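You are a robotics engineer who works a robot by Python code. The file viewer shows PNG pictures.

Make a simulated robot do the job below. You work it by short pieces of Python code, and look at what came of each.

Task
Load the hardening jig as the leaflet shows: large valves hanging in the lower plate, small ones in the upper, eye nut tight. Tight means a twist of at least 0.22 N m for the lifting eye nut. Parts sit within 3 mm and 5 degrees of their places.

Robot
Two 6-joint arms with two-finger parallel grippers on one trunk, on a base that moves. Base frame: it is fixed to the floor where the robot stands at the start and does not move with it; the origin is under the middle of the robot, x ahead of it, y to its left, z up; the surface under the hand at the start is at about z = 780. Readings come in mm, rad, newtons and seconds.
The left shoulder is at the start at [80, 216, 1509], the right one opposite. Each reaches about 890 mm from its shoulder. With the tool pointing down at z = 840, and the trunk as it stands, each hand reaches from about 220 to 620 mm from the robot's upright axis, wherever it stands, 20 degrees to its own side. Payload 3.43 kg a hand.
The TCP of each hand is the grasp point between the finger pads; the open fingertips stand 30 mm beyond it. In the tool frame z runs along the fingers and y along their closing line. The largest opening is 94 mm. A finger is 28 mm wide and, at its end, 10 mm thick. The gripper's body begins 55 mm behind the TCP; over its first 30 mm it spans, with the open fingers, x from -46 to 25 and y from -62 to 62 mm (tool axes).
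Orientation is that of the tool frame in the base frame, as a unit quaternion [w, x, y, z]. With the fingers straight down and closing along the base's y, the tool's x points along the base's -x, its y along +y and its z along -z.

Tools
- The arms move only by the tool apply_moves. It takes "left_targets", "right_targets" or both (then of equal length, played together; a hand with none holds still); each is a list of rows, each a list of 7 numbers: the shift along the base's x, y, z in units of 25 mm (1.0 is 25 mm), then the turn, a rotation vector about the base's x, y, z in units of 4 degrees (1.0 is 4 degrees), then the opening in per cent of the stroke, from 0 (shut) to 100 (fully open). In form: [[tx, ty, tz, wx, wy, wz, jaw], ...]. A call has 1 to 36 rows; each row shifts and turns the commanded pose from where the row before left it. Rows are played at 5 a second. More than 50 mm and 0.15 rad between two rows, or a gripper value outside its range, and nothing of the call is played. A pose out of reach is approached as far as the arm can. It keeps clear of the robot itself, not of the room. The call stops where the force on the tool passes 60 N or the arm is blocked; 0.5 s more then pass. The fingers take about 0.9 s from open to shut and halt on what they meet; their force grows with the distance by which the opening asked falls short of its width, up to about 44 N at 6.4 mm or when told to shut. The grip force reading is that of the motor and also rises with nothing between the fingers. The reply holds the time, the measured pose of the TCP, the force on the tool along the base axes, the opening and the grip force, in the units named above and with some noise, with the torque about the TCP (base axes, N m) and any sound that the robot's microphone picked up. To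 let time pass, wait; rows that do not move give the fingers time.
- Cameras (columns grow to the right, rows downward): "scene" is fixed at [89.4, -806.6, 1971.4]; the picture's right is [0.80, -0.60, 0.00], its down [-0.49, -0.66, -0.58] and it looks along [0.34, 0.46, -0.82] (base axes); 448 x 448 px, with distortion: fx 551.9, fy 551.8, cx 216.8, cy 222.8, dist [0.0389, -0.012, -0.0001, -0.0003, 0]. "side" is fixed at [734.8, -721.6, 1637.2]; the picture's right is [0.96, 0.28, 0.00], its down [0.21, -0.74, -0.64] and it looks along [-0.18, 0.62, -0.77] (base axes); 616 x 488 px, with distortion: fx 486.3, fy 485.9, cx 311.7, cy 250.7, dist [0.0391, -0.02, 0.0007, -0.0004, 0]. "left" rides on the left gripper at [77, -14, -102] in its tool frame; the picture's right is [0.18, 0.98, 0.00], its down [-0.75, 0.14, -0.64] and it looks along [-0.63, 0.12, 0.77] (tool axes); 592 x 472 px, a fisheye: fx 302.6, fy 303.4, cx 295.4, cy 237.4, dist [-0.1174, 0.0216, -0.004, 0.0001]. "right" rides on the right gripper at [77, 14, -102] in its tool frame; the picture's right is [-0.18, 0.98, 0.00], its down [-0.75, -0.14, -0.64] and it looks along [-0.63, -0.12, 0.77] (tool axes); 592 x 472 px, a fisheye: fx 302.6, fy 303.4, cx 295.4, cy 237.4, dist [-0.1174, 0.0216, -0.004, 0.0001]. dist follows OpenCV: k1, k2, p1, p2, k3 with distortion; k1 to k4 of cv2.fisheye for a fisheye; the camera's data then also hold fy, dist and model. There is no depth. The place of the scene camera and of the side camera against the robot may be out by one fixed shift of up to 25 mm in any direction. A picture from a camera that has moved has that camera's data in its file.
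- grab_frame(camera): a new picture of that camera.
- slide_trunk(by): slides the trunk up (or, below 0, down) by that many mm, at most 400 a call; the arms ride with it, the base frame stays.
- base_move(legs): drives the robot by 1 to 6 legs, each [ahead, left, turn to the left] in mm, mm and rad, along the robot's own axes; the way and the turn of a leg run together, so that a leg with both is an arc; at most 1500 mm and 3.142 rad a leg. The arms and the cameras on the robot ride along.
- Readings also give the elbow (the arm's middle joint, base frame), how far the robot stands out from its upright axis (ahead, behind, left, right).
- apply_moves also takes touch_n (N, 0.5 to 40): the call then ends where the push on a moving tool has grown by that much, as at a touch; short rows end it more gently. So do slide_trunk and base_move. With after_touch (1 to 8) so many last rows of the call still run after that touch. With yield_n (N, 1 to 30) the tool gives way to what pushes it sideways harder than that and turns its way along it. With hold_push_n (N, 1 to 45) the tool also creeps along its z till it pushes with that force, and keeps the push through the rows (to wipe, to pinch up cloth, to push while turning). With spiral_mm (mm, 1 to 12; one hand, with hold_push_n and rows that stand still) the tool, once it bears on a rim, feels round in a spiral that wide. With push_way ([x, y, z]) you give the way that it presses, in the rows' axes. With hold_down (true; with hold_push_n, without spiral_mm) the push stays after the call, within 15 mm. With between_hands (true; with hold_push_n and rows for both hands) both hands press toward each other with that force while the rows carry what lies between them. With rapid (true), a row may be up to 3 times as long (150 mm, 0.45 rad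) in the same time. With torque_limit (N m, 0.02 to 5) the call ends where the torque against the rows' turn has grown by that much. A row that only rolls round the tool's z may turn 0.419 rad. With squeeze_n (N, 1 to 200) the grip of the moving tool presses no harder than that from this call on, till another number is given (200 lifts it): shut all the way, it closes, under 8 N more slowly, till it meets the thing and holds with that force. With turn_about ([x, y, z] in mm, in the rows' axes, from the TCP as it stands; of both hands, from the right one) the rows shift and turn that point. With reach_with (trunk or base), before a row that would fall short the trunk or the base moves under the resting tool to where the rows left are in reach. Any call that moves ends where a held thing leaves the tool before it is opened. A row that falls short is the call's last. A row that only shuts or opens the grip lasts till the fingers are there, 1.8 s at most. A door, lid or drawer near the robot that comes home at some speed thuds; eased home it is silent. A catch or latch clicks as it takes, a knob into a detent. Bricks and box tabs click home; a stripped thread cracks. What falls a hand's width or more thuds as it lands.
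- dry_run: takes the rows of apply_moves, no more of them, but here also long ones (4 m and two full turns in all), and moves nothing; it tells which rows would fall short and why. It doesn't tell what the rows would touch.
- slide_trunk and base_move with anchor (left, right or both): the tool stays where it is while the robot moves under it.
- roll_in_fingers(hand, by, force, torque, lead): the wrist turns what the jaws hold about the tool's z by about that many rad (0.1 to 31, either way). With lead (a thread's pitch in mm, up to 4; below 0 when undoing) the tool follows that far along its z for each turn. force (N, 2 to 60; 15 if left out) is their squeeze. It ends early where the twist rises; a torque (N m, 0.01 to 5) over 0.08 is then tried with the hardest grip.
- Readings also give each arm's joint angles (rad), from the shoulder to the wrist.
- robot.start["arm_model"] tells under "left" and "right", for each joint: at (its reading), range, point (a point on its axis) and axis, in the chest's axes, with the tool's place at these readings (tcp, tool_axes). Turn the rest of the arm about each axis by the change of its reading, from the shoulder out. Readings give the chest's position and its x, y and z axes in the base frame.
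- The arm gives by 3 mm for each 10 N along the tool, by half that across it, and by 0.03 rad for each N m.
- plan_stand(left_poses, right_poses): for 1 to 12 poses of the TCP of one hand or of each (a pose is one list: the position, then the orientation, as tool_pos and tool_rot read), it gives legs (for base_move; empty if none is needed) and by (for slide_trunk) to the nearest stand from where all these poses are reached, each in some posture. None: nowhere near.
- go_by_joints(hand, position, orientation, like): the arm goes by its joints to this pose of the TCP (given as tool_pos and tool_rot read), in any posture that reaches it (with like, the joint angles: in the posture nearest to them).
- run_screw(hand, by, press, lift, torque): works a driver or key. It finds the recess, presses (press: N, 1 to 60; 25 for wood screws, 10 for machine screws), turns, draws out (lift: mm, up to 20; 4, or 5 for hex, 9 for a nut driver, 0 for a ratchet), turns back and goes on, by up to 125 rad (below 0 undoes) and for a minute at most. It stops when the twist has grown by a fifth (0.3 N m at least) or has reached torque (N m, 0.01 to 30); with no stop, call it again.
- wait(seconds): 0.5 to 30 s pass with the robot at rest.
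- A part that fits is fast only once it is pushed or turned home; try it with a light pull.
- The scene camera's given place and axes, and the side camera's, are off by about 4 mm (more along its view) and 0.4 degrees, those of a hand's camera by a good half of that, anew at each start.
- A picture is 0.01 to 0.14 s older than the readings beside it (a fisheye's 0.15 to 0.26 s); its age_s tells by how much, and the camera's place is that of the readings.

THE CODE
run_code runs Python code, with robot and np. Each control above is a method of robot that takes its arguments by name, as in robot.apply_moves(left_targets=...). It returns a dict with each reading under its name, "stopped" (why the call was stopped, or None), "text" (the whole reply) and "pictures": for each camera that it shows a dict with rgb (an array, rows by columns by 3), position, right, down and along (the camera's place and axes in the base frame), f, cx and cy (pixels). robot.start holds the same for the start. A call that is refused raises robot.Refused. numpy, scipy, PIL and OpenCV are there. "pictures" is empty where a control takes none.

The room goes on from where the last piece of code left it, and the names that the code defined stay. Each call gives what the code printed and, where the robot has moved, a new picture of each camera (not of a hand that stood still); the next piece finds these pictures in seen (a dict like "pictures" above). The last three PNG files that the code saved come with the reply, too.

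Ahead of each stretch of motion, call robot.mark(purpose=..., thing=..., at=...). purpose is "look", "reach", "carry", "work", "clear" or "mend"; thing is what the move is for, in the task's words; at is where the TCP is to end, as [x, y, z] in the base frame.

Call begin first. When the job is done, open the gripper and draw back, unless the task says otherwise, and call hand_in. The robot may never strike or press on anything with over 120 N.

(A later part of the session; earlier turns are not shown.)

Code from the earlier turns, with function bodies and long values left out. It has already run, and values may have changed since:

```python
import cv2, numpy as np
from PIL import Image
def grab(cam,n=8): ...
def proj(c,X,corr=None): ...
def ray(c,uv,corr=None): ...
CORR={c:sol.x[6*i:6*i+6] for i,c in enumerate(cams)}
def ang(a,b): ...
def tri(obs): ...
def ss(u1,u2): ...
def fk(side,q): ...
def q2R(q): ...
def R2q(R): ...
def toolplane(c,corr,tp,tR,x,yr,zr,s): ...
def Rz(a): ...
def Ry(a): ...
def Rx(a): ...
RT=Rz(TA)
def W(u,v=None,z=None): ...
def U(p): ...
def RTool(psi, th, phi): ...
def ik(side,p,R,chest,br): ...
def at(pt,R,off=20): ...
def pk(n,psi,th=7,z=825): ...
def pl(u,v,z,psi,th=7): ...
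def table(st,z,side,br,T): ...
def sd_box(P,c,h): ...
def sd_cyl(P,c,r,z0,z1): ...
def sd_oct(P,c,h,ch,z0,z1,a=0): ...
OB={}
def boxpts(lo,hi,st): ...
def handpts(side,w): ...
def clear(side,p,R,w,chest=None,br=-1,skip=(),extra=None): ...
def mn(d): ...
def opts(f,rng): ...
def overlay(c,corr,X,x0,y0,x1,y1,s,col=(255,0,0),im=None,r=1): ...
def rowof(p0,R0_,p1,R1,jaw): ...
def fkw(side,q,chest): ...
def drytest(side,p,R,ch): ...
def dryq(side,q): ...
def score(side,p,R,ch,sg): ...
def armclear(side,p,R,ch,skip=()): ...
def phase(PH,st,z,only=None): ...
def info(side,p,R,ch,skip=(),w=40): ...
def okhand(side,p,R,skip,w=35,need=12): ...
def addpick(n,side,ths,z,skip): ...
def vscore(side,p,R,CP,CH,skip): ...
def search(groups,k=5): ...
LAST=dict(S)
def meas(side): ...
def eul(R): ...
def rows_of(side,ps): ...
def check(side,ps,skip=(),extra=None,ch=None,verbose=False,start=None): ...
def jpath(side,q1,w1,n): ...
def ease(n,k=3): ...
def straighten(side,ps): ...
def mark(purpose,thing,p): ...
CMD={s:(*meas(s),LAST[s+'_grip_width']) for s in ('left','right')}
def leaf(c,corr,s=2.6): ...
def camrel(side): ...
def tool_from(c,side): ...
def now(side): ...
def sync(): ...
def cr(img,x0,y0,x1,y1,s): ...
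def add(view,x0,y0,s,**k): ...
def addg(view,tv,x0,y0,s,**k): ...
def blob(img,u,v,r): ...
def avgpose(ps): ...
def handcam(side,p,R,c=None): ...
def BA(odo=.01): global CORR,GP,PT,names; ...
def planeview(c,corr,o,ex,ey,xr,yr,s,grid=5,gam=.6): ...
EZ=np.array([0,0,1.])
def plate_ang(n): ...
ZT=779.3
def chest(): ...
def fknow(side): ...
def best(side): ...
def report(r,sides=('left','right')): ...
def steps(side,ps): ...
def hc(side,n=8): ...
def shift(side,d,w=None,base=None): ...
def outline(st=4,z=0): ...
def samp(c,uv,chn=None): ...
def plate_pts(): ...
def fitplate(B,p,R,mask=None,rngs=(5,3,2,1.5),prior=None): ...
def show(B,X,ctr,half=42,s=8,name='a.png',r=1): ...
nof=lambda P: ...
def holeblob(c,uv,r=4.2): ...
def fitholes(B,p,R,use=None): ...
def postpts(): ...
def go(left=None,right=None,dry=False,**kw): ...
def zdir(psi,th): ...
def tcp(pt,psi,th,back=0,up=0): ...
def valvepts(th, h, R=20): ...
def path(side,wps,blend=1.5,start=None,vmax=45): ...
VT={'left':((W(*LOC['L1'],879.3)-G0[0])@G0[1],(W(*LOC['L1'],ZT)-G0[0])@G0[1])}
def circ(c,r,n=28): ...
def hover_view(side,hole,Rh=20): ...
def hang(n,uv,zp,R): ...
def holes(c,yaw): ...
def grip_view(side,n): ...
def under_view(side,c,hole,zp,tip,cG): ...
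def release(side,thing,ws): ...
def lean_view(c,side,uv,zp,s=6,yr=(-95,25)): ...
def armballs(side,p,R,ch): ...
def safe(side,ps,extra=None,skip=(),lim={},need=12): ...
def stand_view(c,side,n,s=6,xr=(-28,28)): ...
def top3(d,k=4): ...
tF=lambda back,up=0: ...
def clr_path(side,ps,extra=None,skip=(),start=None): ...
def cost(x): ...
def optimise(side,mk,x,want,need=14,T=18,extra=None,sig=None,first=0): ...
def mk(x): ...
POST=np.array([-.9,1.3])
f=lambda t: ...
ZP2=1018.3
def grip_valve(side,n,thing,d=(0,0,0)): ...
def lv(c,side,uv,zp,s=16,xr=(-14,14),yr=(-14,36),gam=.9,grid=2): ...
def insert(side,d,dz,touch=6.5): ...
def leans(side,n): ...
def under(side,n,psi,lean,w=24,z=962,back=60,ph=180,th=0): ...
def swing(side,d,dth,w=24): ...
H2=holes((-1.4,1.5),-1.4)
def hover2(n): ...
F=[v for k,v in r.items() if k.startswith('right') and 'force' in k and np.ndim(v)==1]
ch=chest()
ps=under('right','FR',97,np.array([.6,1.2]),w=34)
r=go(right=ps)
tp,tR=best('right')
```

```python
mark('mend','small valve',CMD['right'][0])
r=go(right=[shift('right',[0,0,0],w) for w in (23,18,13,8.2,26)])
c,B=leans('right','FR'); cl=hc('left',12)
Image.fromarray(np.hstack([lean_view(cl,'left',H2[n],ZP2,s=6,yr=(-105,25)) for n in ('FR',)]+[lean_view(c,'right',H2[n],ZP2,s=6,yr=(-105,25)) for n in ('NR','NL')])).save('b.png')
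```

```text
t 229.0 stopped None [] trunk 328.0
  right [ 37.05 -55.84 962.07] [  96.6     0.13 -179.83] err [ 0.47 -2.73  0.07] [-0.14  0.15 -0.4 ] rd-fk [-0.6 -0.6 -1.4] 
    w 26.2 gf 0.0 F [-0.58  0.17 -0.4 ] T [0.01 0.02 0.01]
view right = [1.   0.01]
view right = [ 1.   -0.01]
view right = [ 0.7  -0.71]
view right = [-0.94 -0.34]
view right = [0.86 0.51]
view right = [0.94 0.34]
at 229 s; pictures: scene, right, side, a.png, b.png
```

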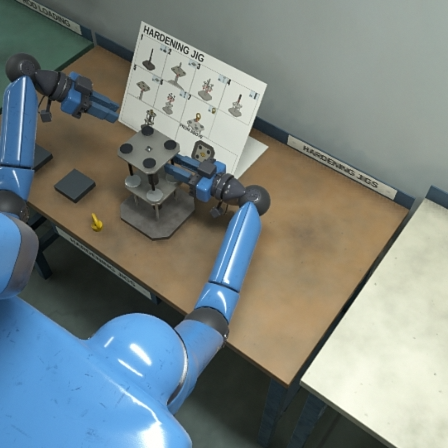

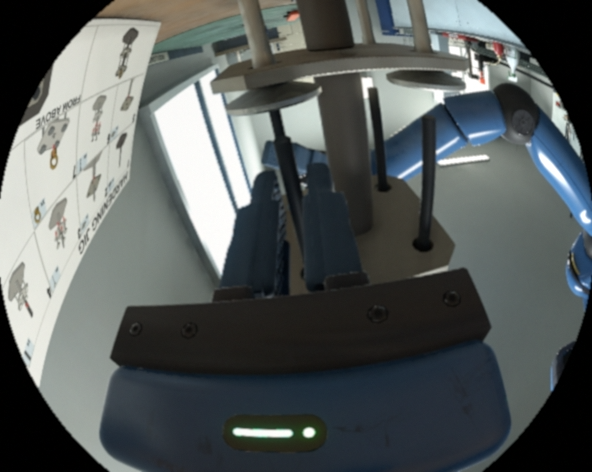

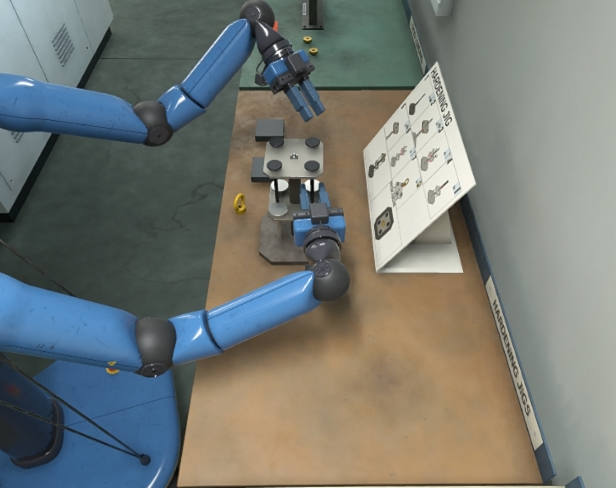

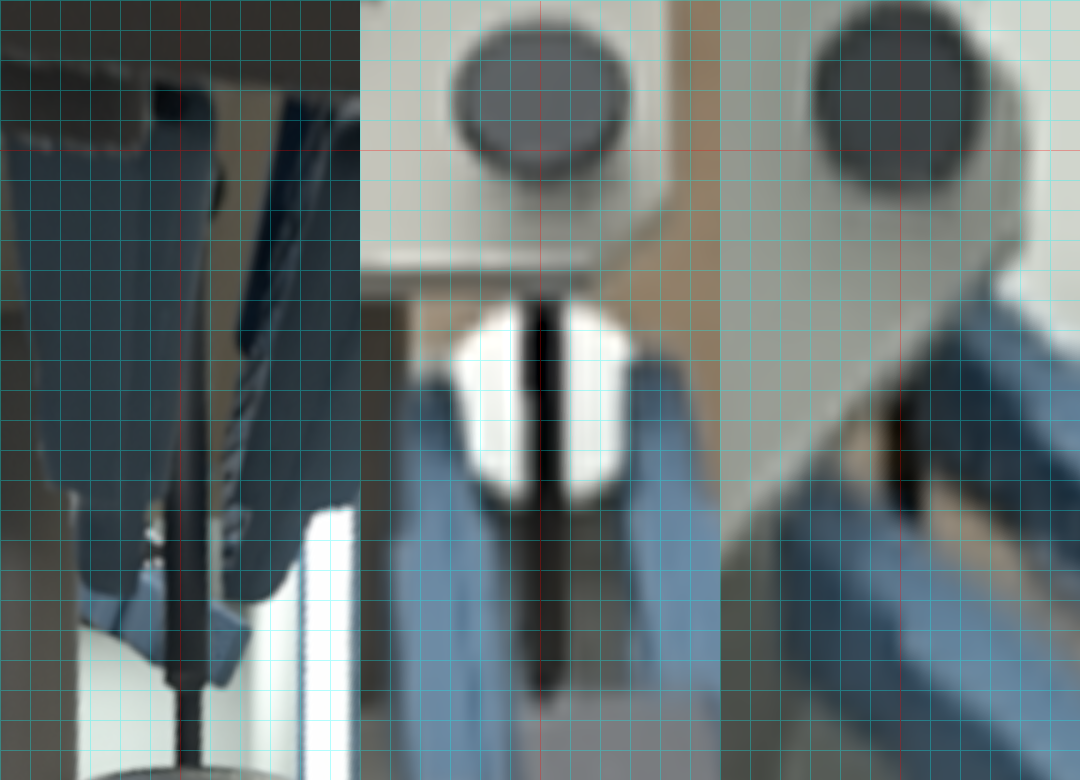

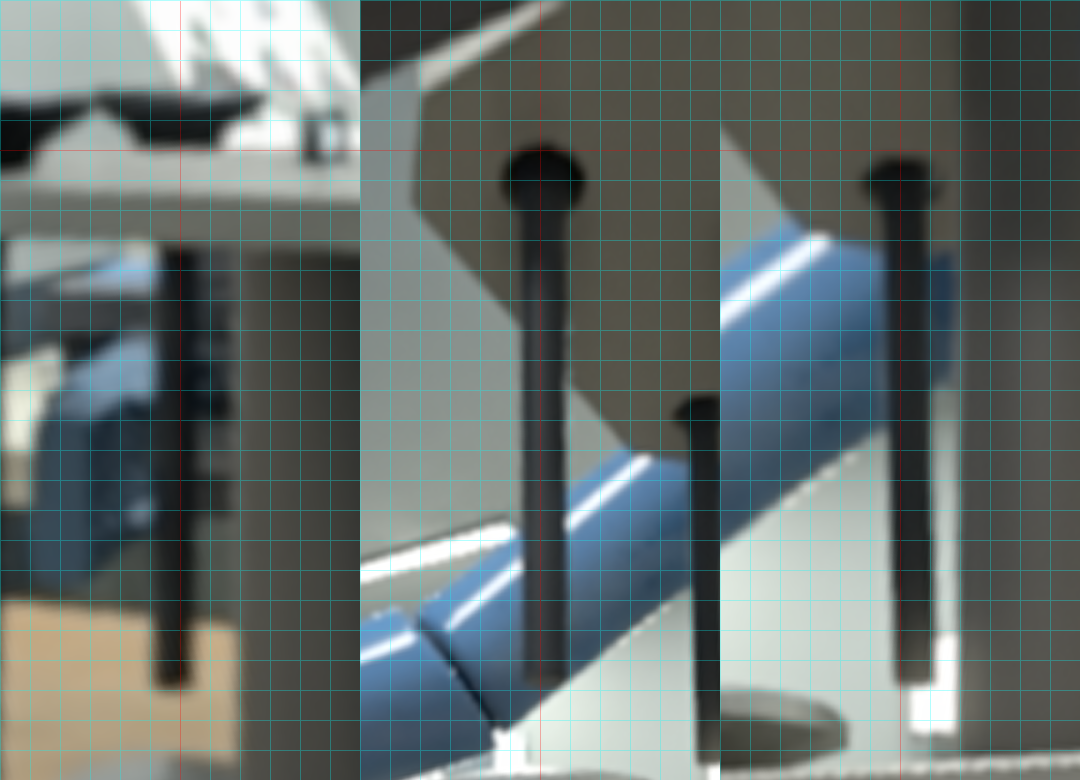

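```python
B={c_:grab(c_,24) for c_ in ('scene','side')}
Image.fromarray(np.hstack([lv(B[s],s,np.array([-140,90]),ZT,s=9,xr=(-35,35),yr=(-30,75),grid=5) for s in ('scene','side')])).save('a.png')
```

```text
scene view right = [ 0.85 -0.53]
side view right = [0.98 0.2 ]
at 229 s; pictures: a.png
```

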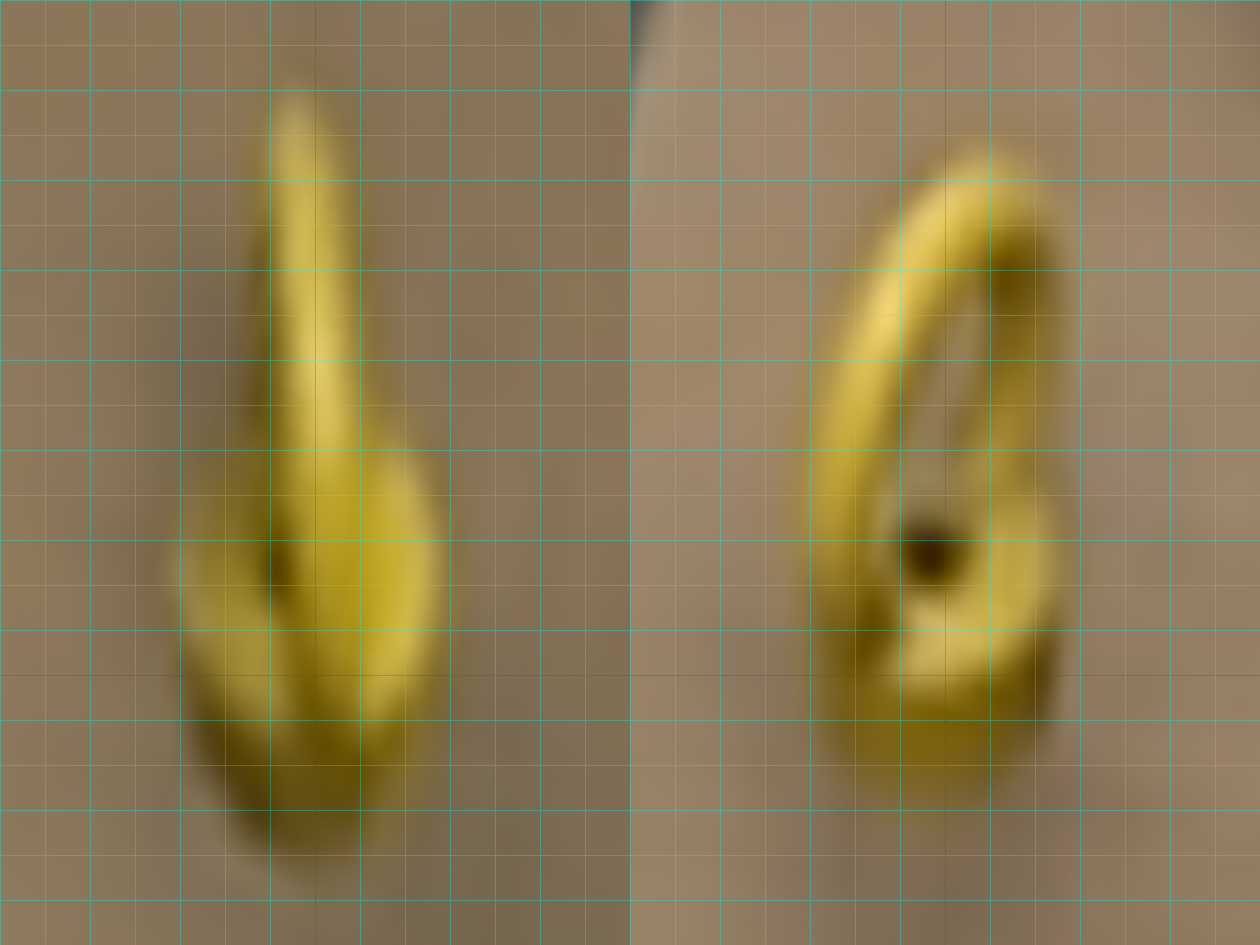

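```python
from scipy.optimize import least_squares
def nutsd(P,x):
    u,v,yaw,Rc,h,zc,Rm,rm=x[:8]; z0=x[8] if len(x)>8 else ZT
    q=P-np.array([u,v,z0]); a=np.radians(yaw); s=q[...,0]*np.cos(a)+q[...,1]*np.sin(a); n=-q[...,0]*np.sin(a)+q[...,1]*np.cos(a)
    d1=np.maximum(np.hypot(s,n)-Rc,np.abs(q[...,2]-h/2)-h/2)
    d2=np.hypot(np.hypot(s,q[...,2]-zc)-Rm,n)-rm
    return np.minimum(d1,d2)
def nutdata(c,corr,ctr,half,ss=3,T=45):
    m=proj(c,W(ctr),corr)[0]; x0,y0=int(m[0])-half,int(m[1])-half
    xs=x0+(np.arange(2*half*ss)+.5)/ss-.5; ys=y0+(np.arange(2*half*ss)+.5)/ss-.5
    X,Y=np.meshgrid(xs,ys); p,d=ray(c,np.c_[X.ravel(),Y.ravel()],corr); L=np.linalg.norm(W(ctr)-p)
    P=U(p)[None,None]+(d@RT)[:,None,:]*(L+np.arange(-T,T+1,1.25))[None,:,None]
    im=c['avg'][y0:y0+2*half,x0:x0+2*half]
    return P.astype(np.float32),im,half,ss
DAT=[nutdata(B[s],CORR[s],np.array([-141,90,ZT+22]),16) for s in ('scene','side')]
def sat(im): return 1-im[...,2]/np.maximum(im[...,1],1)
def rend(D,x,sig=.75):
    P,im,half,ss=D; m=1/(1+np.exp(nutsd(P,x).min(1)/.25)); m=m.reshape(2*half*ss,2*half*ss).astype(np.float32)
    m=cv2.GaussianBlur(m,(0,0),sig*ss); return m.reshape(2*half,ss,2*half,ss).mean((1,3))
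def res(x):
    out=[]
    for D in DAT:
        m=rend(D,x); y=sat(D[1]); A=np.c_[m.ravel(),np.ones(m.size)]; k=np.linalg.lstsq(A,y.ravel(),rcond=None)[0]; out.append(A@k-y.ravel())
    return np.concatenate(out)
x0=np.array([-141,90,66,13,12,28,17,3.5])
f=least_squares(lambda d:res(x0+d-10),np.full(8,10.),diff_step=.02); xn=x0+f.x-10; print(xn,f.cost)
Image.fromarray(np.vstack([np.hstack([cv2.resize(np.clip(a*255,0,255).astype(np.uint8),None,fx=10,fy=10,interpolation=cv2.INTER_NEAREST) for a in (sat(D[1]),rend(D,xn))]) for D in DAT])).save('a.png')
```

```text
[-140.92   88.87   65.54   14.03   10.95   28.91   17.14    4.82] 2.353761035477331
at 229 s; pictures: a.png
```

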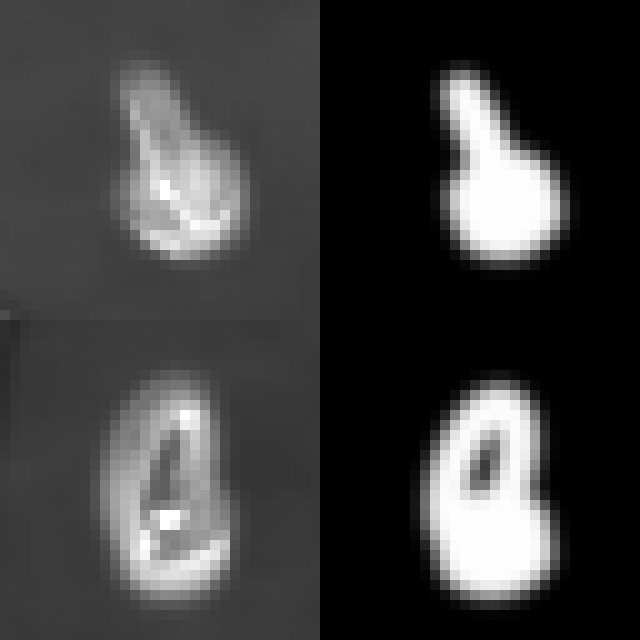

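```python
ch=chest(); print(ch)
for s in ('right',):
    for j in robot.start['arm_model'][s].get('joints',[]) if isinstance(robot.start['arm_model'][s],dict) else []: print(np.degrees(j['range']).round(0),end=' ')
print()
NUT=xn.copy()
for z in (838,860,890,930):
    print('pick',z,info('right',W(*NUT[:2],z),RTool(65.5,90,180),ch,('nut',),34),top3(clear('right',W(*NUT[:2],z),RTool(65.5,90,180),34)))
for up in (200,230,260,290,320):
    c2=(ch[0]+[0,0,up],ch[1])
    print(up,[info('right',W(*POST,z),RTool(42,90,180),c2,(),60)[:2] for z in (1077,1105)],'left',info('left',*CMD['left'][:2],c2,(),24))
print(LAST['text'])
```

```text
(array([  -1.39, -396.45, 1180.45]), np.float64(0.5840914629753279))

pick 838 (array([ -41.,   47.,   65.,    0., -112.,   -8.]), 613, ('plate2', 51), ('table', 29)) [('nut', -7), ('table', 29), ('plate1', 35), ('base', 39)]
pick 860 (array([ -41.,   48.,   67.,    0., -115.,   -8.]), 609, ('plate2', 58), ('plate1', 38)) [('nut', -6), ('plate1', 38), ('vNL', 40), ('table', 51)]
pick 890 (array([ -41.,   50.,   69.,    0., -119.,   -8.]), 604, ('plate2', 72), ('plate2', 36)) [('nut', 24), ('plate2', 36), ('uNL', 49), ('vNL', 52)]
pick 930 (array([ -41.,   53.,   70.,    0., -123.,   -8.]), 600, ('plate2', 94), ('plate2', 35)) [('plate2', 35), ('uNL', 45), ('plate1', 62), ('nut', 64)]
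200 [(array([ -25.,   54.,   59.,   -0., -112.,    0.]), 629), (array([ -25.,   55.,   61.,   -0., -116.,    0.]), 625)] left (array([ 12.,  41.,  61.,  50., -88., -73.]), 625, ('plate2', 196), ('plate2', 66))
230 [(array([ -25.,   52.,   57.,   -0., -108.,    0.]), 634), (array([ -25.,   53.,   59.,   -0., -112.,    0.]), 629)] left (array([ 12.,  41.,  56.,  51., -84., -77.]), 636, ('plate2', 200), ('plate2', 66))
260 [(array([ -25.,   51.,   53.,   -0., -104.,    0.]), 641), (array([ -25.,   52.,   56.,   -0., -108.,    0.]), 635)] left (array([ 12.,  41.,  50.,  51., -81., -82.]), 649, ('plate2', 205), ('plate2', 66))
290 [(array([-25.,  50.,  49.,  -0., -99.,   0.]), 649), (array([ -25.,   51.,   53.,   -0., -104.,    0.]), 641)] left (array([ 12.,  42.,  42.,  52., -77., -87.]), 662, ('plate2', 211), ('plate2', 66))
320 [(array([-25.,  50.,  44.,  -0., -94.,   0.]), 658), (array([-25.,  50.,  49.,  -0., -99.,   0.]), 650)] left (array([ 12.,  46.,  29.,  54., -71., -95.]), 677, ('plate2', 217), ('plate2', 66))
clock: 229.0
left_tool_pos: [488.4, 162.3, 1030.9]
left_tool_rot: [0.42, 0.246, 0.865, -0.118]
left_force: [0.2, 0.4, 0.0]
left_mean force: [-0.16, -0.02, 0.18]
left_torque: [0.01, 0.01, -0.02]
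left_grip_width: 23.6
left_finger_force: 0.0
left_joint angles: [0.218, 0.92, 0.0, 1.319, 0.915, -1.826, -0.915]
left_elbow: [160.7, 48.5, 988.9]
right_tool_pos: [560.5, -46.4, 961.0]
right_tool_rot: [-0.389, 0.59, -0.392, -0.589]
right_force: [-0.6, 0.0, -0.4]
right_mean force: [-0.13, 0.01, 0.04]
right_torque: [0.0, 0.02, 0.01]
right_grip_width: 26.2
right_finger_force: 0.0
right_joint angles: [0.007, 0.586, 0.0, 1.302, 1.513, -1.403, -1.246]
right_elbow: [375.9, -407.6, 902.1]
right joints allow a turn about the tool's z of: [4.189, -1.745]
trunk travel left (down, up): [-512.0, 328.0]
robot x, y, heading: [-0.4, -399.8, 0.582]
stands out: [751.0, 372.0, 398.0, 325.0]
chest position: [-0.9, -396.4, 1180.0]
chest axes: [[0.8342, 0.5514, -0.0004], [-0.5514, 0.8342, 0.0], [0.0003, 0.0003, 1.0]]
at 229 s; pictures: none, as the robot has not moved
```

```python
am=robot.start['arm_model']['right']; print({k:(np.degrees(v).round(1) if k=='range' else '') for k,v in am.items()} if isinstance(am,dict) else am)
print(str(am)[:900])
for up in (0,40,80,120,160,200,260,300):
    c2=(ch[0]+[0,0,up],ch[1])
    print(up,'R',[info('right',W(*NUT[:2],z),RTool(65.5,90,180),c2,('nut',),34)[:2] for z in (838,880)],'L',[info('left',W(*NUT[:2],z),RTool(65.5,90,180),c2,('nut',),34)[:2] for z in (838,)])
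```

```text
{'at': '', 'range': array([[-107.,  107.],
       [ -66.,  124.],
       [   0.,    0.],
       [   2.,  147.],
       [-164.,  164.],
       [-115.,  115.],
       [-172.,  172.]]), 'point': '', 'axis': '', 'slides': '', 'tcp': '', 'tool_axes': ''}
{'at': [0.46216, 0.37176, 0.0, 1.62019, -0.00017, -1.99194, -0.46216], 'range': [[-1.8675, 1.8675], [-1.15192, 2.16421], [0.0, 0.0], [0.03491, 2.56563], [-2.86234, 2.86234], [-2.00713, 2.00713], [-3.00197, 3.00197]], 'point': [[79.6, -215.5, 102.1], [79.6, -215.5, 0.2], [115.0, -233.1, -101.0], [228.4, -289.6, -323.9], [325.0, -337.7, -316.1], [501.4, -425.5, -227.8], [501.4, -425.6, -297.8]], 'axis': [[0.0002, -0.0001, -1.0], [-0.4458, -0.8951, 0.0], [0.0, 0.0, 0.0], [-0.4458, -0.8951, 0.0], [0.8168, -0.4068, 0.4091], [-0.4459, -0.8951, 0.0], [0.0002, -0.0002, -1.0]], 'slides': [False, False, False, False, False, False, False], 'tcp': [501.4, -425.6, -432.8], 'tool_axes': [[-1.0, 0.0, -0.0002], [0.0, 1.0, -0.0002], [0.0002, -0.0002, -1.0]]}
0 R [(array([ -41.,   47.,   65.,    0., -112.,   -8.]), 613), (array([ -41.,   49.,   68.,    0., -117.,   -8.]), 605)] L [(array([  -5.,   25.,  104.,   -0., -130.,   54.]), 477)]
40 R [(array([ -41.,   45.,   61.,    0., -106.,   -8.]), 624), (array([ -41.,   47.,   65.,    0., -112.,   -8.]), 613)] L [(array([  -5.,   22.,  101.,   -0., -123.,   54.]), 490)]
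80 R [(array([ -41.,   44.,   56.,    0., -100.,   -8.]), 636), (array([ -41.,   45.,   61.,    0., -106.,   -8.]), 623)] L [(array([  -5.,   20.,   97.,   -0., -117.,   54.]), 506)]
120 R [(array([-41.,  44.,  48.,   0., -92.,  -8.]), 651), (array([ -41.,   44.,   56.,    0., -100.,   -8.]), 635)] L [(array([  -5.,   18.,   93.,   -0., -110.,   54.]), 524)]
160 R [(array([-41.,  46.,  37.,   0., -84.,  -8.]), 668), (array([-41.,  44.,  49.,   0., -93.,  -8.]), 650)] L [(array([  -5.,   17.,   87.,   -0., -104.,   54.]), 545)]
200 R [(array([-41.,  55.,  12.,   0., -67.,  -8.]), 687), (array([-41.,  46.,  38.,   0., -84.,  -8.]), 667)] L [(array([ -5.,  16.,  80.,  -0., -97.,  54.]), 568)]
260 R [(array([-41.,  51.,  12.,   0., -63.,  -8.]), 718), (array([-41.,  53.,  12.,   0., -66.,  -8.]), 696)] L [(array([ -5.,  17.,  68.,  -0., -85.,  54.]), 605)]
300 R [(array([-41.,  48.,  12.,   0., -60.,  -8.]), 741), (array([-41.,  51.,  12.,   0., -63.,  -8.]), 717)] L [(array([ -5.,  19.,  57.,  -0., -77.,  54.]), 632)]
at 229 s; pictures: none, as the robot has not moved
```

```python
OB['nut']=lambda P:nutsd(P,NUT)
p0=U(CMD['right'][0]); gN=np.array([NUT[0]+.3,NUT[1]+.8,837.5])
ps=path('right',[(2.5,p0-46*zdir(97,0)+[0,0,3],[96,3,180],None),
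  (4,[-75,-135,960],[80,33,180],30),
  (4,[-165,-25,925],[68,62,180],34),
  (4,gN+[-5,-8,42],[65.5,84,180],None),
  (2,gN+[0,0,20],[65.5,88,180],None),
  (2,gN,[65.5,90,180],None)],blend=1.5)
check('right',ps,verbose=True)
safe('right',ps,lim={'uFR':6,'nut':9})
go(right=ps,dry=True)
```

```text
0 [ 37. -59. 962.] [ 97.   0. 180.] 26 [  1.  34.  75.  87. -81. -71.]
1 [ 39. -74. 963.] [ 97.   1. 180.] 26 [  2.  33.  76.  86. -83. -70.]
2 [ 40. -91. 964.] [ 96.   3. 180.] 26 [  4.  32.  79.  85. -84. -68.]
3 [  25. -104.  964.] [ 94.   7. 180.] 27 [  5.  29.  87.  80. -86. -63.]
4 [  -2. -112.  963.] [ 90.  14. 180.] 28 [  4.  25.  99.  71. -88. -54.]
5 [ -29. -121.  962.] [ 86.  21. 180.] 28 [  3.  21. 109.  62. -91. -46.]
6 [ -57. -129.  961.] [ 82.  28. 180.] 29 [  1.  19. 118.  54. -96. -39.]
7 [ -82. -123.  957.] [ 79.  35. 180.] 30 [  -3.   18.  124.   45. -101.  -32.]
8 [-104. -100.  949.] [ 76.  42. 180.] 31 [ -11.   18.  126.   35. -105.  -26.]
9 [-125.  -73.  940.] [ 73.  49. 180.] 32 [ -19.   20.  126.   25. -110.  -21.]
10 [-147.  -47.  932.] [ 70.  56. 180.] 33 [ -26.   22.  124.   16. -114.  -16.]
11 [-161.  -21.  923.] [ 68.  63. 180.] 34 [ -32.   26.  119.   10. -118.  -12.]
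12 [-160.    5.  912.] [ 67.  68. 180.] 34 [ -35.   29.  110.    6. -119.  -11.]
13 [-155.   30.  902.] [ 67.  73. 180.] 34 [ -37.   34.  101.    4. -119.  -10.]
14 [-150.   55.  891.] [ 66.  79. 180.] 34 [ -39.   39.   91.    2. -118.   -9.]
15 [-146.   77.  880.] [ 66.  83. 180.] 34 [ -40.   43.   80.    1. -116.   -8.]
16 [-143.   85.  869.] [ 66.  86. 180.] 34 [ -40.   45.   74.    1. -115.   -8.]
17 [-141.   89.  859.] [ 66.  88. 180.] 34 [ -40.   46.   70.    0. -114.   -8.]
18 [-141.   90.  849.] [ 66.  89. 180.] 34 [ -40.   47.   67.    0. -113.   -8.]
19 [-141.   90.  841.] [ 66.  90. 180.] 34 [ -41.   47.   65.    0. -112.   -8.]
20 [-141.   90.  838.] [ 66.  90. 180.] 34 [ -41.   47.   65.    0. -112.   -8.]
right 21 rows; min [ -41.   18.   65.    0. -119.  -71.] max [  5.  47. 126.  87. -81.  -8.] step [ 8.  5. 12. 10.  5.  9.] D 374 614 j2m 67
   hand [('uFR', 7, 1), ('nut', 12, 18), ('post', 19, 0), ('table', 28, 20)] arm [('table', 46, 4), ('plate2', 51, 20)]
right 21 rows; min [ -41.   18.   65.    0. -119.  -71.] max [  5.  47. 126.  87. -81.  -8.] step [ 8.  5. 12. 10.  5.  9.] D 374 614 j2m 67
   hand [('uFR', 7, 1), ('nut', 12, 18), ('post', 19, 0), ('table', 28, 20)] arm [('table', 46, 4), ('plate2', 51, 20)]
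   max step 35.0 mm 0.139 rad
dry: right hand would fall short: row 12, 13, 15 (row 12: joint 5 at its end (1 is at the shoulder); short by 19.0 mm and 0.087 rad; another posture of the arm reaches the last pose; with reach_with the robot looks for a place from which the rows are in reach)
at 229 s; pictures: scene, side
```

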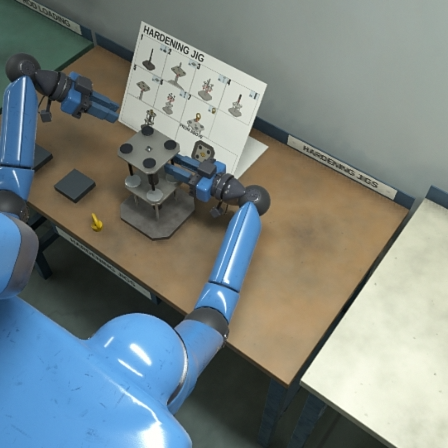

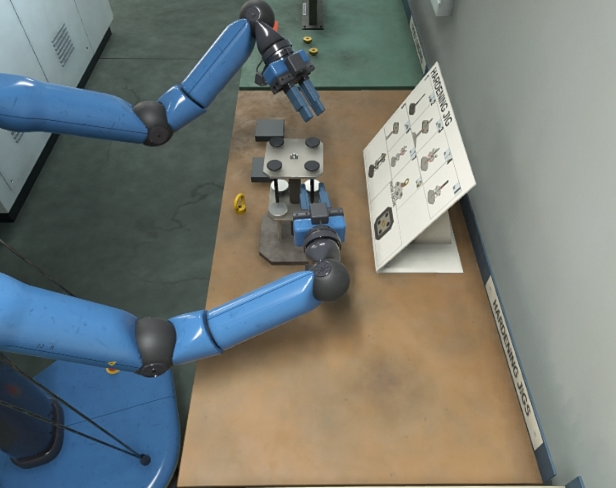

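```python
ps=path('right',[(2.5,p0-46*zdir(97,0)+[0,0,3],[96,3,180],None),
  (4.5,[-75,-135,950],[80,28,180],30),
  (4,[-168,-20,900],[68,55,180],34),
  (4,gN-30*zdir(65.5,0)+[0,0,30],[65.5,78,180],None),
  (2,gN-6*zdir(65.5,0)+[0,0,14],[65.5,86.5,180],None),
  (2,gN,[65.5,90,180],None)],blend=1.5)
check('right',ps,verbose=True)
safe('right',ps,lim={'uFR':6,'nut':9})
go(right=ps,dry=True)
```

```text
0 [ 37. -59. 962.] [ 97.   0. 180.] 26 [  1.  34.  75.  87. -81. -71.]
1 [ 39. -75. 963.] [ 97.   1. 180.] 26 [  2.  33.  76.  86. -83. -70.]
2 [ 39. -92. 964.] [ 96.   3. 180.] 26 [  4.  32.  79.  85. -84. -68.]
3 [  25. -104.  963.] [ 94.   7. 180.] 27 [  5.  29.  87.  80. -85. -63.]
4 [  -0. -112.  960.] [ 90.  12. 180.] 27 [  4.  24.  98.  73. -86. -56.]
5 [ -26. -120.  956.] [ 87.  17. 180.] 28 [  4.  20. 107.  66. -88. -49.]
6 [ -51. -128.  953.] [ 83.  23. 180.] 29 [  3.  17. 116.  59. -91. -43.]
7 [ -76. -127.  948.] [ 80.  29. 180.] 30 [ -0.  14. 122.  51. -94. -37.]
8 [ -99. -105.  937.] [ 77.  35. 180.] 31 [ -7.  14. 126.  41. -96. -31.]
9 [-122.  -77.  925.] [ 74.  42. 180.] 32 [-16.  14. 127.  30. -99. -25.]
10 [-144.  -49.  913.] [ 71.  48. 180.] 33 [ -24.   16.  126.   20. -102.  -19.]
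11 [-162.  -23.  901.] [ 69.  55. 180.] 34 [ -31.   18.  122.   12. -106.  -14.]
12 [-164.   -1.  892.] [ 67.  60. 180.] 34 [ -34.   22.  116.    8. -109.  -11.]
13 [-161.   19.  884.] [ 67.  66. 180.] 34 [ -36.   27.  108.    6. -111.  -10.]
14 [-157.   40.  876.] [ 66.  72. 180.] 34 [ -38.   31.  100.    4. -113.   -9.]
15 [-153.   58.  869.] [ 66.  77. 180.] 34 [ -39.   36.   91.    2. -114.   -8.]
16 [-149.   72.  861.] [ 66.  82. 180.] 34 [ -40.   40.   82.    1. -114.   -8.]
17 [-144.   81.  853.] [ 66.  85. 180.] 34 [ -40.   43.   75.    1. -113.   -8.]
18 [-142.   86.  846.] [ 66.  88. 180.] 34 [ -40.   45.   69.    0. -113.   -8.]
19 [-141.   89.  840.] [ 66.  89. 180.] 34 [ -41.   46.   66.    0. -112.   -8.]
20 [-141.   90.  838.] [ 66.  90. 180.] 34 [ -41.   47.   65.    0. -112.   -8.]
right 21 rows; min [ -41.   14.   65.    0. -114.  -71.] max [  5.  47. 127.  87. -81.  -8.] step [ 8.  5. 11. 11.  4.  7.] D 373 614 j2m 63
   hand [('uFR', 7, 1), ('nut', 12, 18), ('post', 19, 0), ('table', 28, 20)] arm [('table', 41, 5), ('plate2', 51, 19)]
right 21 rows; min [ -41.   14.   65.    0. -114.  -71.] max [  5.  47. 127.  87. -81.  -8.] step [ 8.  5. 11. 11.  4.  7.] D 373 614 j2m 63
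   hand [('uFR', 7, 1), ('nut', 12, 18), ('post', 19, 0), ('table', 28, 20)] arm [('table', 41, 5), ('plate2', 51, 19)]
   max step 38.1 mm 0.126 rad
dry: every row is in reach
at 229 s; pictures: scene, side
```

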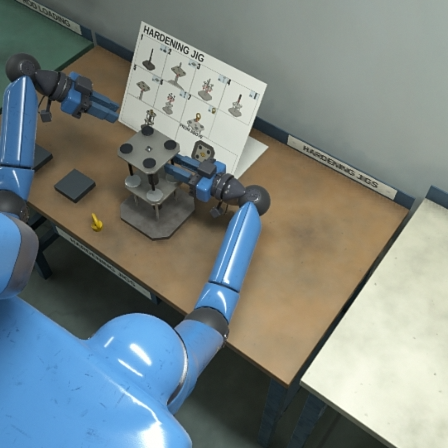

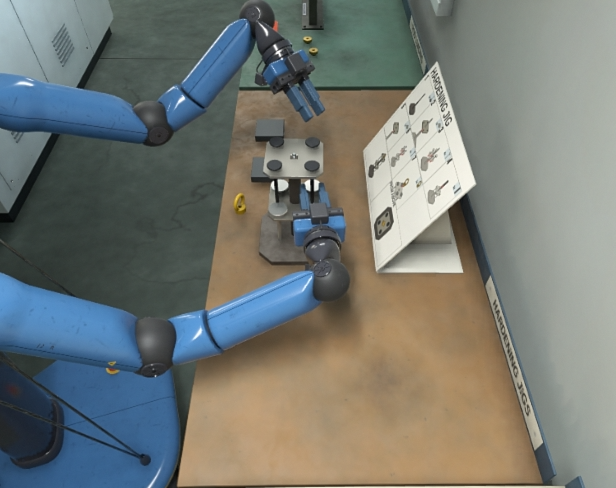

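```python
ps=path('right',[(2.5,p0-46*zdir(97,0)+[0,0,3],[96,3,180],None),
  (5,[-75,-135,950],[80,28,180],30),
  (4.5,[-168,-20,900],[68,54,180],34),
  (4,gN-30*zdir(65.5,0)+[0,0,30],[65.5,76.5,180],None),
  (2,gN-6*zdir(65.5,0)+[0,0,14],[65.5,86,180],None),
  (2,gN,[65.5,90,180],None)],blend=1.5)
safe('right',ps,lim={'uFR':6,'nut':9})
mark('reach','eye nut',ps[-1][0]); r=go(right=ps)
c=hc('right',12); tp,tR=best('right'); print('nut axis in tool',(W(*NUT[:2],ZT+46)-tp)@tR,(W(*NUT[:2],ZT)-tp)@tR); print(RT.T@tR)
def nutdraw(c,corr,x,s=4,half=70,T=None):
    u,v,yaw,Rc,h,zc,Rm,rm=x[:8]; z0=x[8] if len(x)>8 else ZT; a=np.linspace(0,2*np.pi,90); e=np.array([np.cos(np.radians(yaw)),np.sin(np.radians(yaw)),0]); o=np.array([u,v,z0])
    cs=[o+np.c_[Rc*np.cos(a),Rc*np.sin(a),a*0+z] for z in (0,h)]+[o+np.outer(Rm*np.cos(a),e)+np.outer(zc+Rm*np.sin(a),EZ)]+[o+np.c_[4*np.cos(a),4*np.sin(a),a*0+h]]
    m=proj(c,W(o+[0,0,20]),corr)[0]; x0,y0=max(int(m[0])-half,0),max(int(m[1])-half,0)
    im=cr(c['rgb'],x0,y0,x0+2*half,y0+2*half,s); im2=im.copy()
    for q in cs:
        pts=((proj(c,np.array([W(k) for k in q]),corr)-[x0,y0]+.5)*s-.5); cv2.polylines(im2,[np.int32(pts*16)],False,(255,0,0),1,cv2.LINE_AA,4)
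    return np.hstack([im,im2])
Image.fromarray(nutdraw(c,CORR['right'],NUT,5,75)).save('a.png')
```

```text
right 22 rows; min [ -41.   13.   65.    0. -113.  -71.] max [  5.  47. 127.  87. -81.  -8.] step [ 7.  5. 10. 10.  3.  6.] D 373 614 j2m 63
   hand [('uFR', 7, 1), ('nut', 12, 19), ('post', 19, 0), ('table', 28, 21)] arm [('table', 41, 5), ('plate2', 50, 20)]
   max step 33.9 mm 0.109 rad
t 233.7 stopped None [] trunk 328.0
  right [-140.72   87.48  837.05] [-56.59  89.74  57.76] err [-0.09 -2.2  -0.45] [-0.22 -0.14  0.15] rd-fk [-0.3  0.1 -1.2] 
    w 31.8 gf 0.0 F [0.66 0.12 0.7 ] T [ 0.02  0.03 -0.02]
nut axis in tool [-1.22  0.81 11.74] [-1.33  0.99 57.74]
[[-0.41 -0.91  0.  ]
 [-0.91  0.41 -0.  ]
 [ 0.   -0.   -1.  ]]
at 234 s; pictures: scene, right, side, a.png
```

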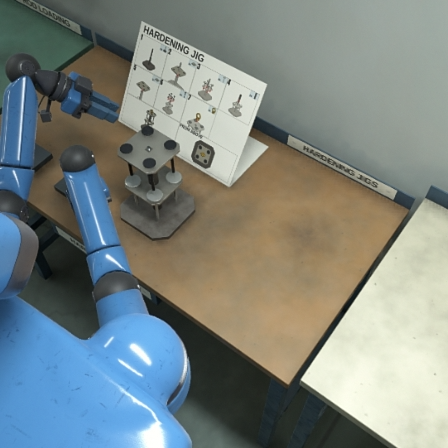

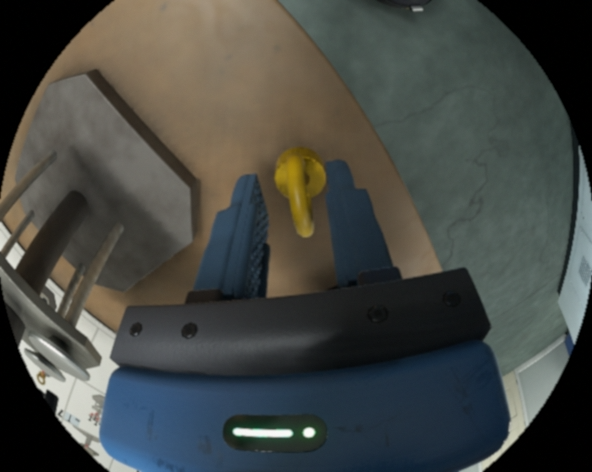

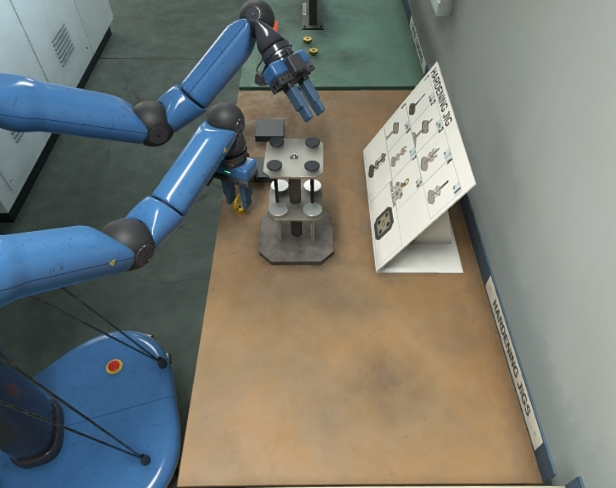

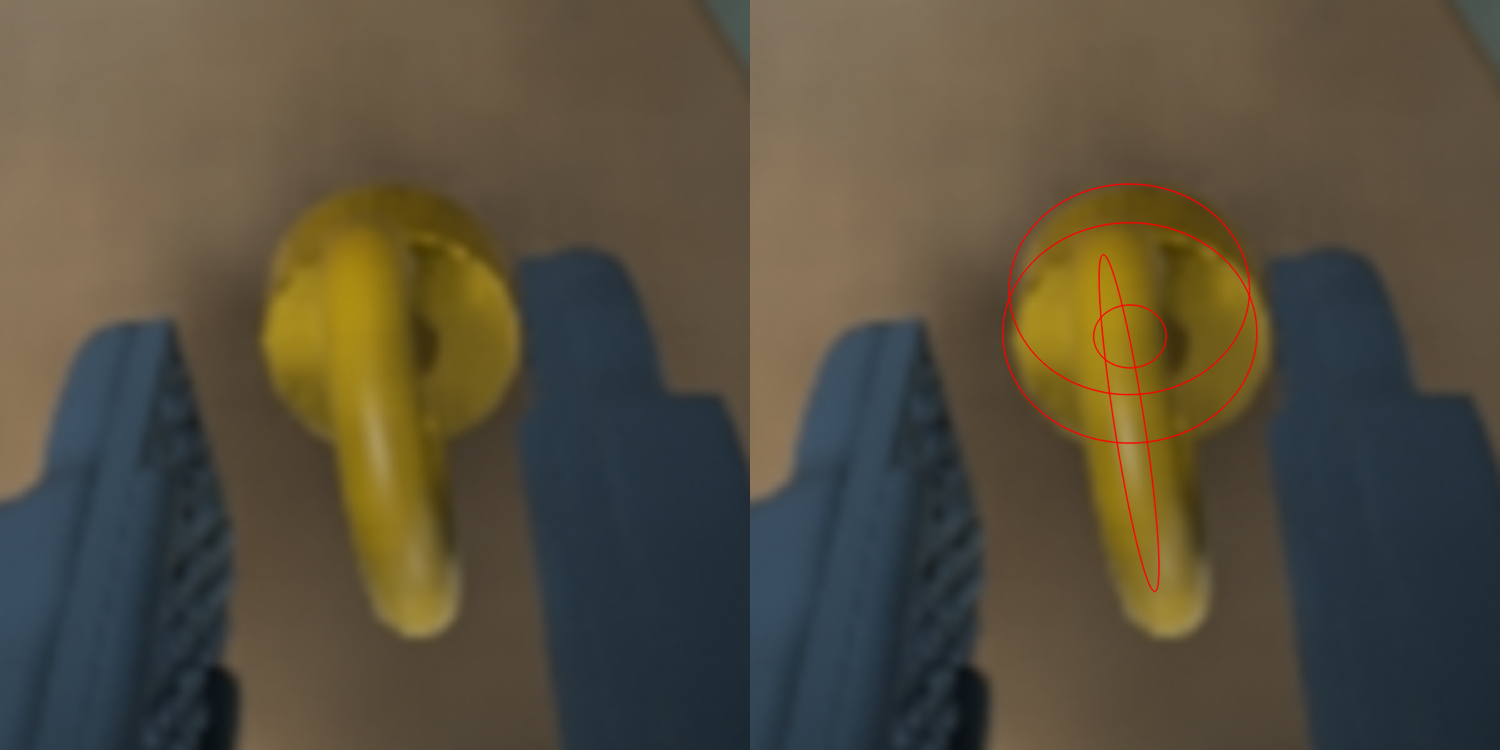

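```python
DH=nutdata(c,CORR['right'],np.array([*NUT[:2],ZT+26]),55,ss=1)
def yel(im): 
    y=1-im[...,2]/np.maximum(im[...,1],1); return np.clip((y-.33)/(.75-.33),0,1)
def res2(x,wf=1.5):
    m=rend(DH,x,sig=.9); return np.r_[(m-yel(DH[1])).ravel(),wf*res(x)]
for wf in (0,2):
    f=least_squares(lambda d:res2(NUT+d-10,wf),np.full(8,10.),diff_step=.02); xh=NUT+f.x-10; print(wf,xh,f.cost,'in tool',(W(*xh[:2],ZT+46)-tp)@tR)
    if wf==0: xh0=xh
Image.fromarray(nutdraw(c,CORR['right'],xh,5,75)).save('a.png')
Image.fromarray(np.hstack([cv2.resize(np.clip(a*255,0,255).astype(np.uint8),None,fx=5,fy=5,interpolation=cv2.INTER_NEAREST) for a in (yel(DH[1]),rend(DH,xh,.9))])).save('b.png')
Bs=grab('side',16); Image.fromarray(nutdraw(Bs,CORR['side'],xh,12,28)).save('c.png')
```

```text
0 [-141.76   89.35   63.18   13.67   13.27   24.86   18.15    4.06] 42.713255134958274 in tool [-1.3   1.77 11.74]
2 [-141.75   89.32   63.78   13.69   13.24   26.46   17.45    3.95] 54.32621399447697 in tool [-1.28  1.75 11.74]
at 234 s; pictures: a.png, b.png, c.png
```

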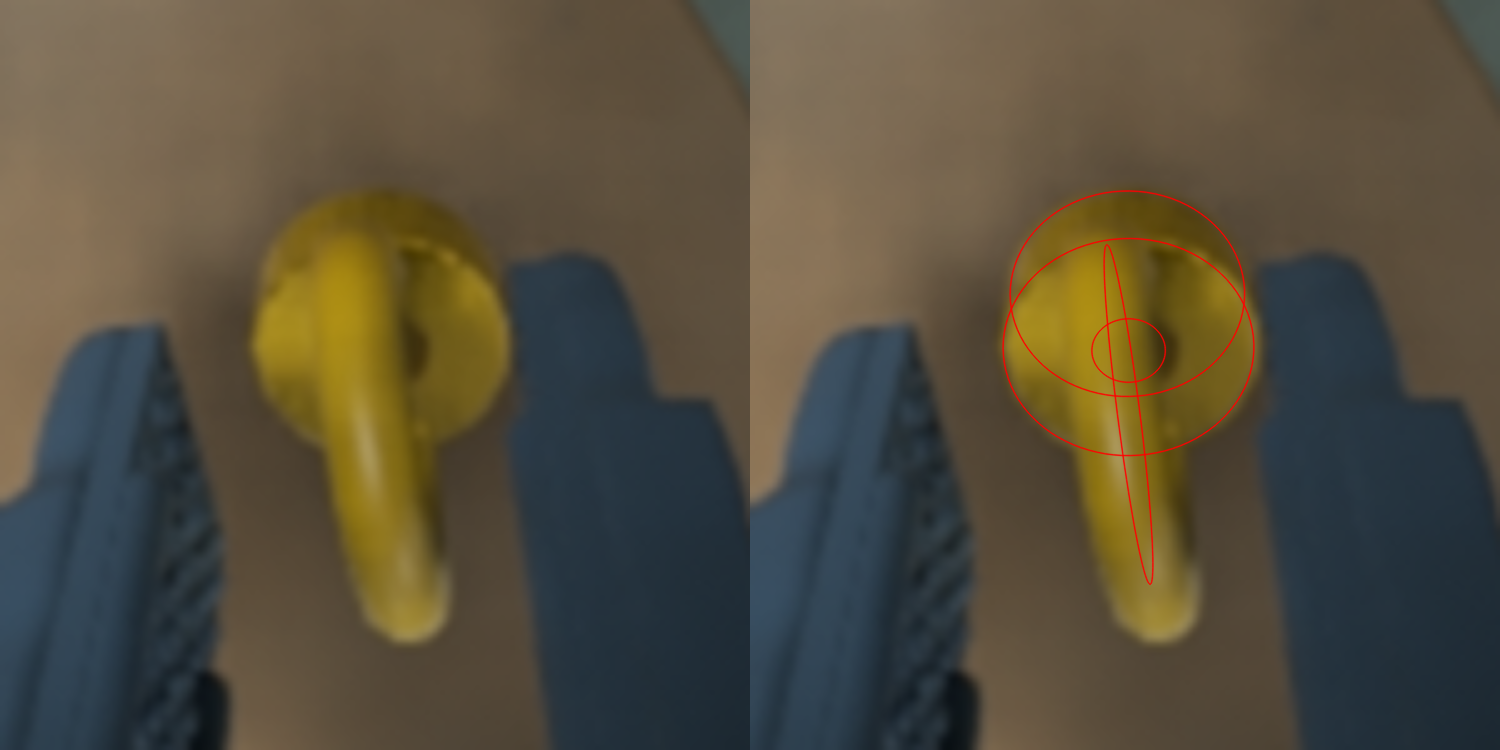

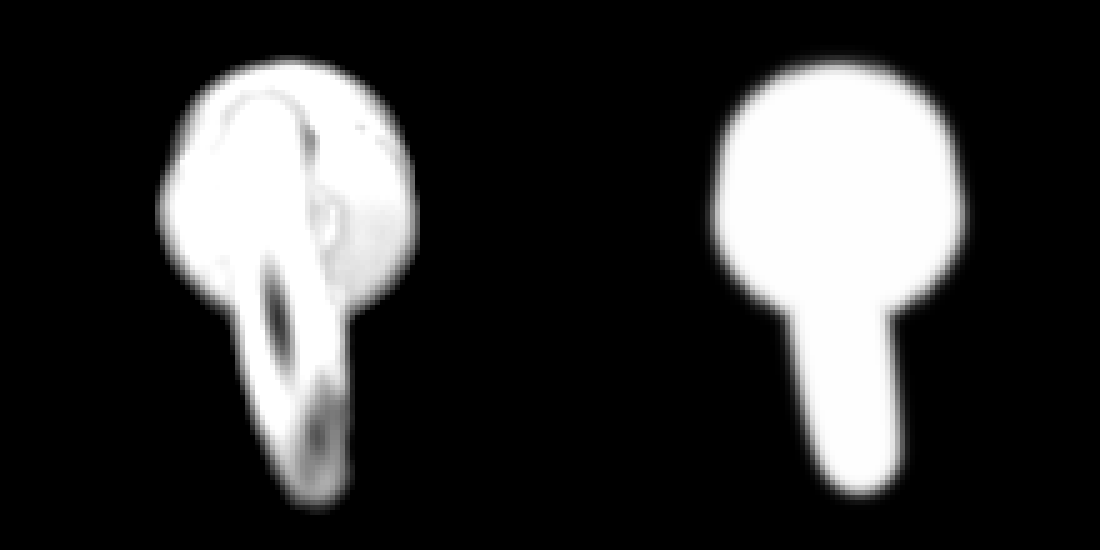

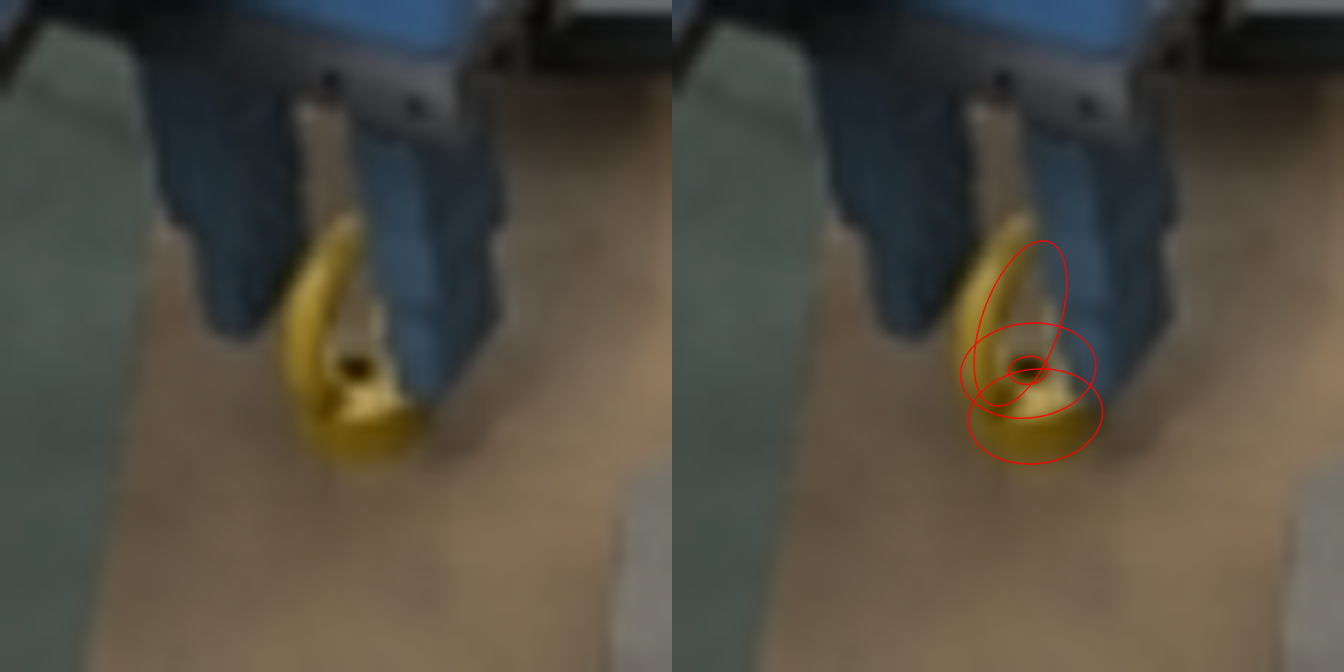

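```python
NUT=xh.copy(); d=np.r_[NUT[:2]-U(tp)[:2],0]; print(d)
mark('reach','eye nut',shift('right',d)[0])
r=go(right=[shift('right',d,22),shift('right',d,0)])
c=hc('right',12); tp,tR=best('right'); NT=(W(*NUT[:2],ZT)-tp)@tR; print('nut base in tool',NT)
Image.fromarray(nutdraw(c,CORR['right'],NUT,5,75)).save('a.png')
Bs=grab('side',16); Image.fromarray(nutdraw(Bs,CORR['side'],NUT,12,28)).save('c.png')
```

```text
[-1.04  1.84  0.  ]
t 234.6 stopped None [] trunk 328.0
  right [-141.68   89.46  837.56] [-29.88  89.77  84.4 ] err [-0.02 -2.05  0.06] [-0.12 -0.2   0.22] rd-fk [-1.  -0.7 -1.3] 
    w 7.9 gf 44.3 F [-0.61 -0.66 -0.4 ] T [-0.05  0.    0.  ]
nut base in tool [ 0.14  0.24 58.26]
at 235 s; pictures: scene, right, side, a.png, c.png
```

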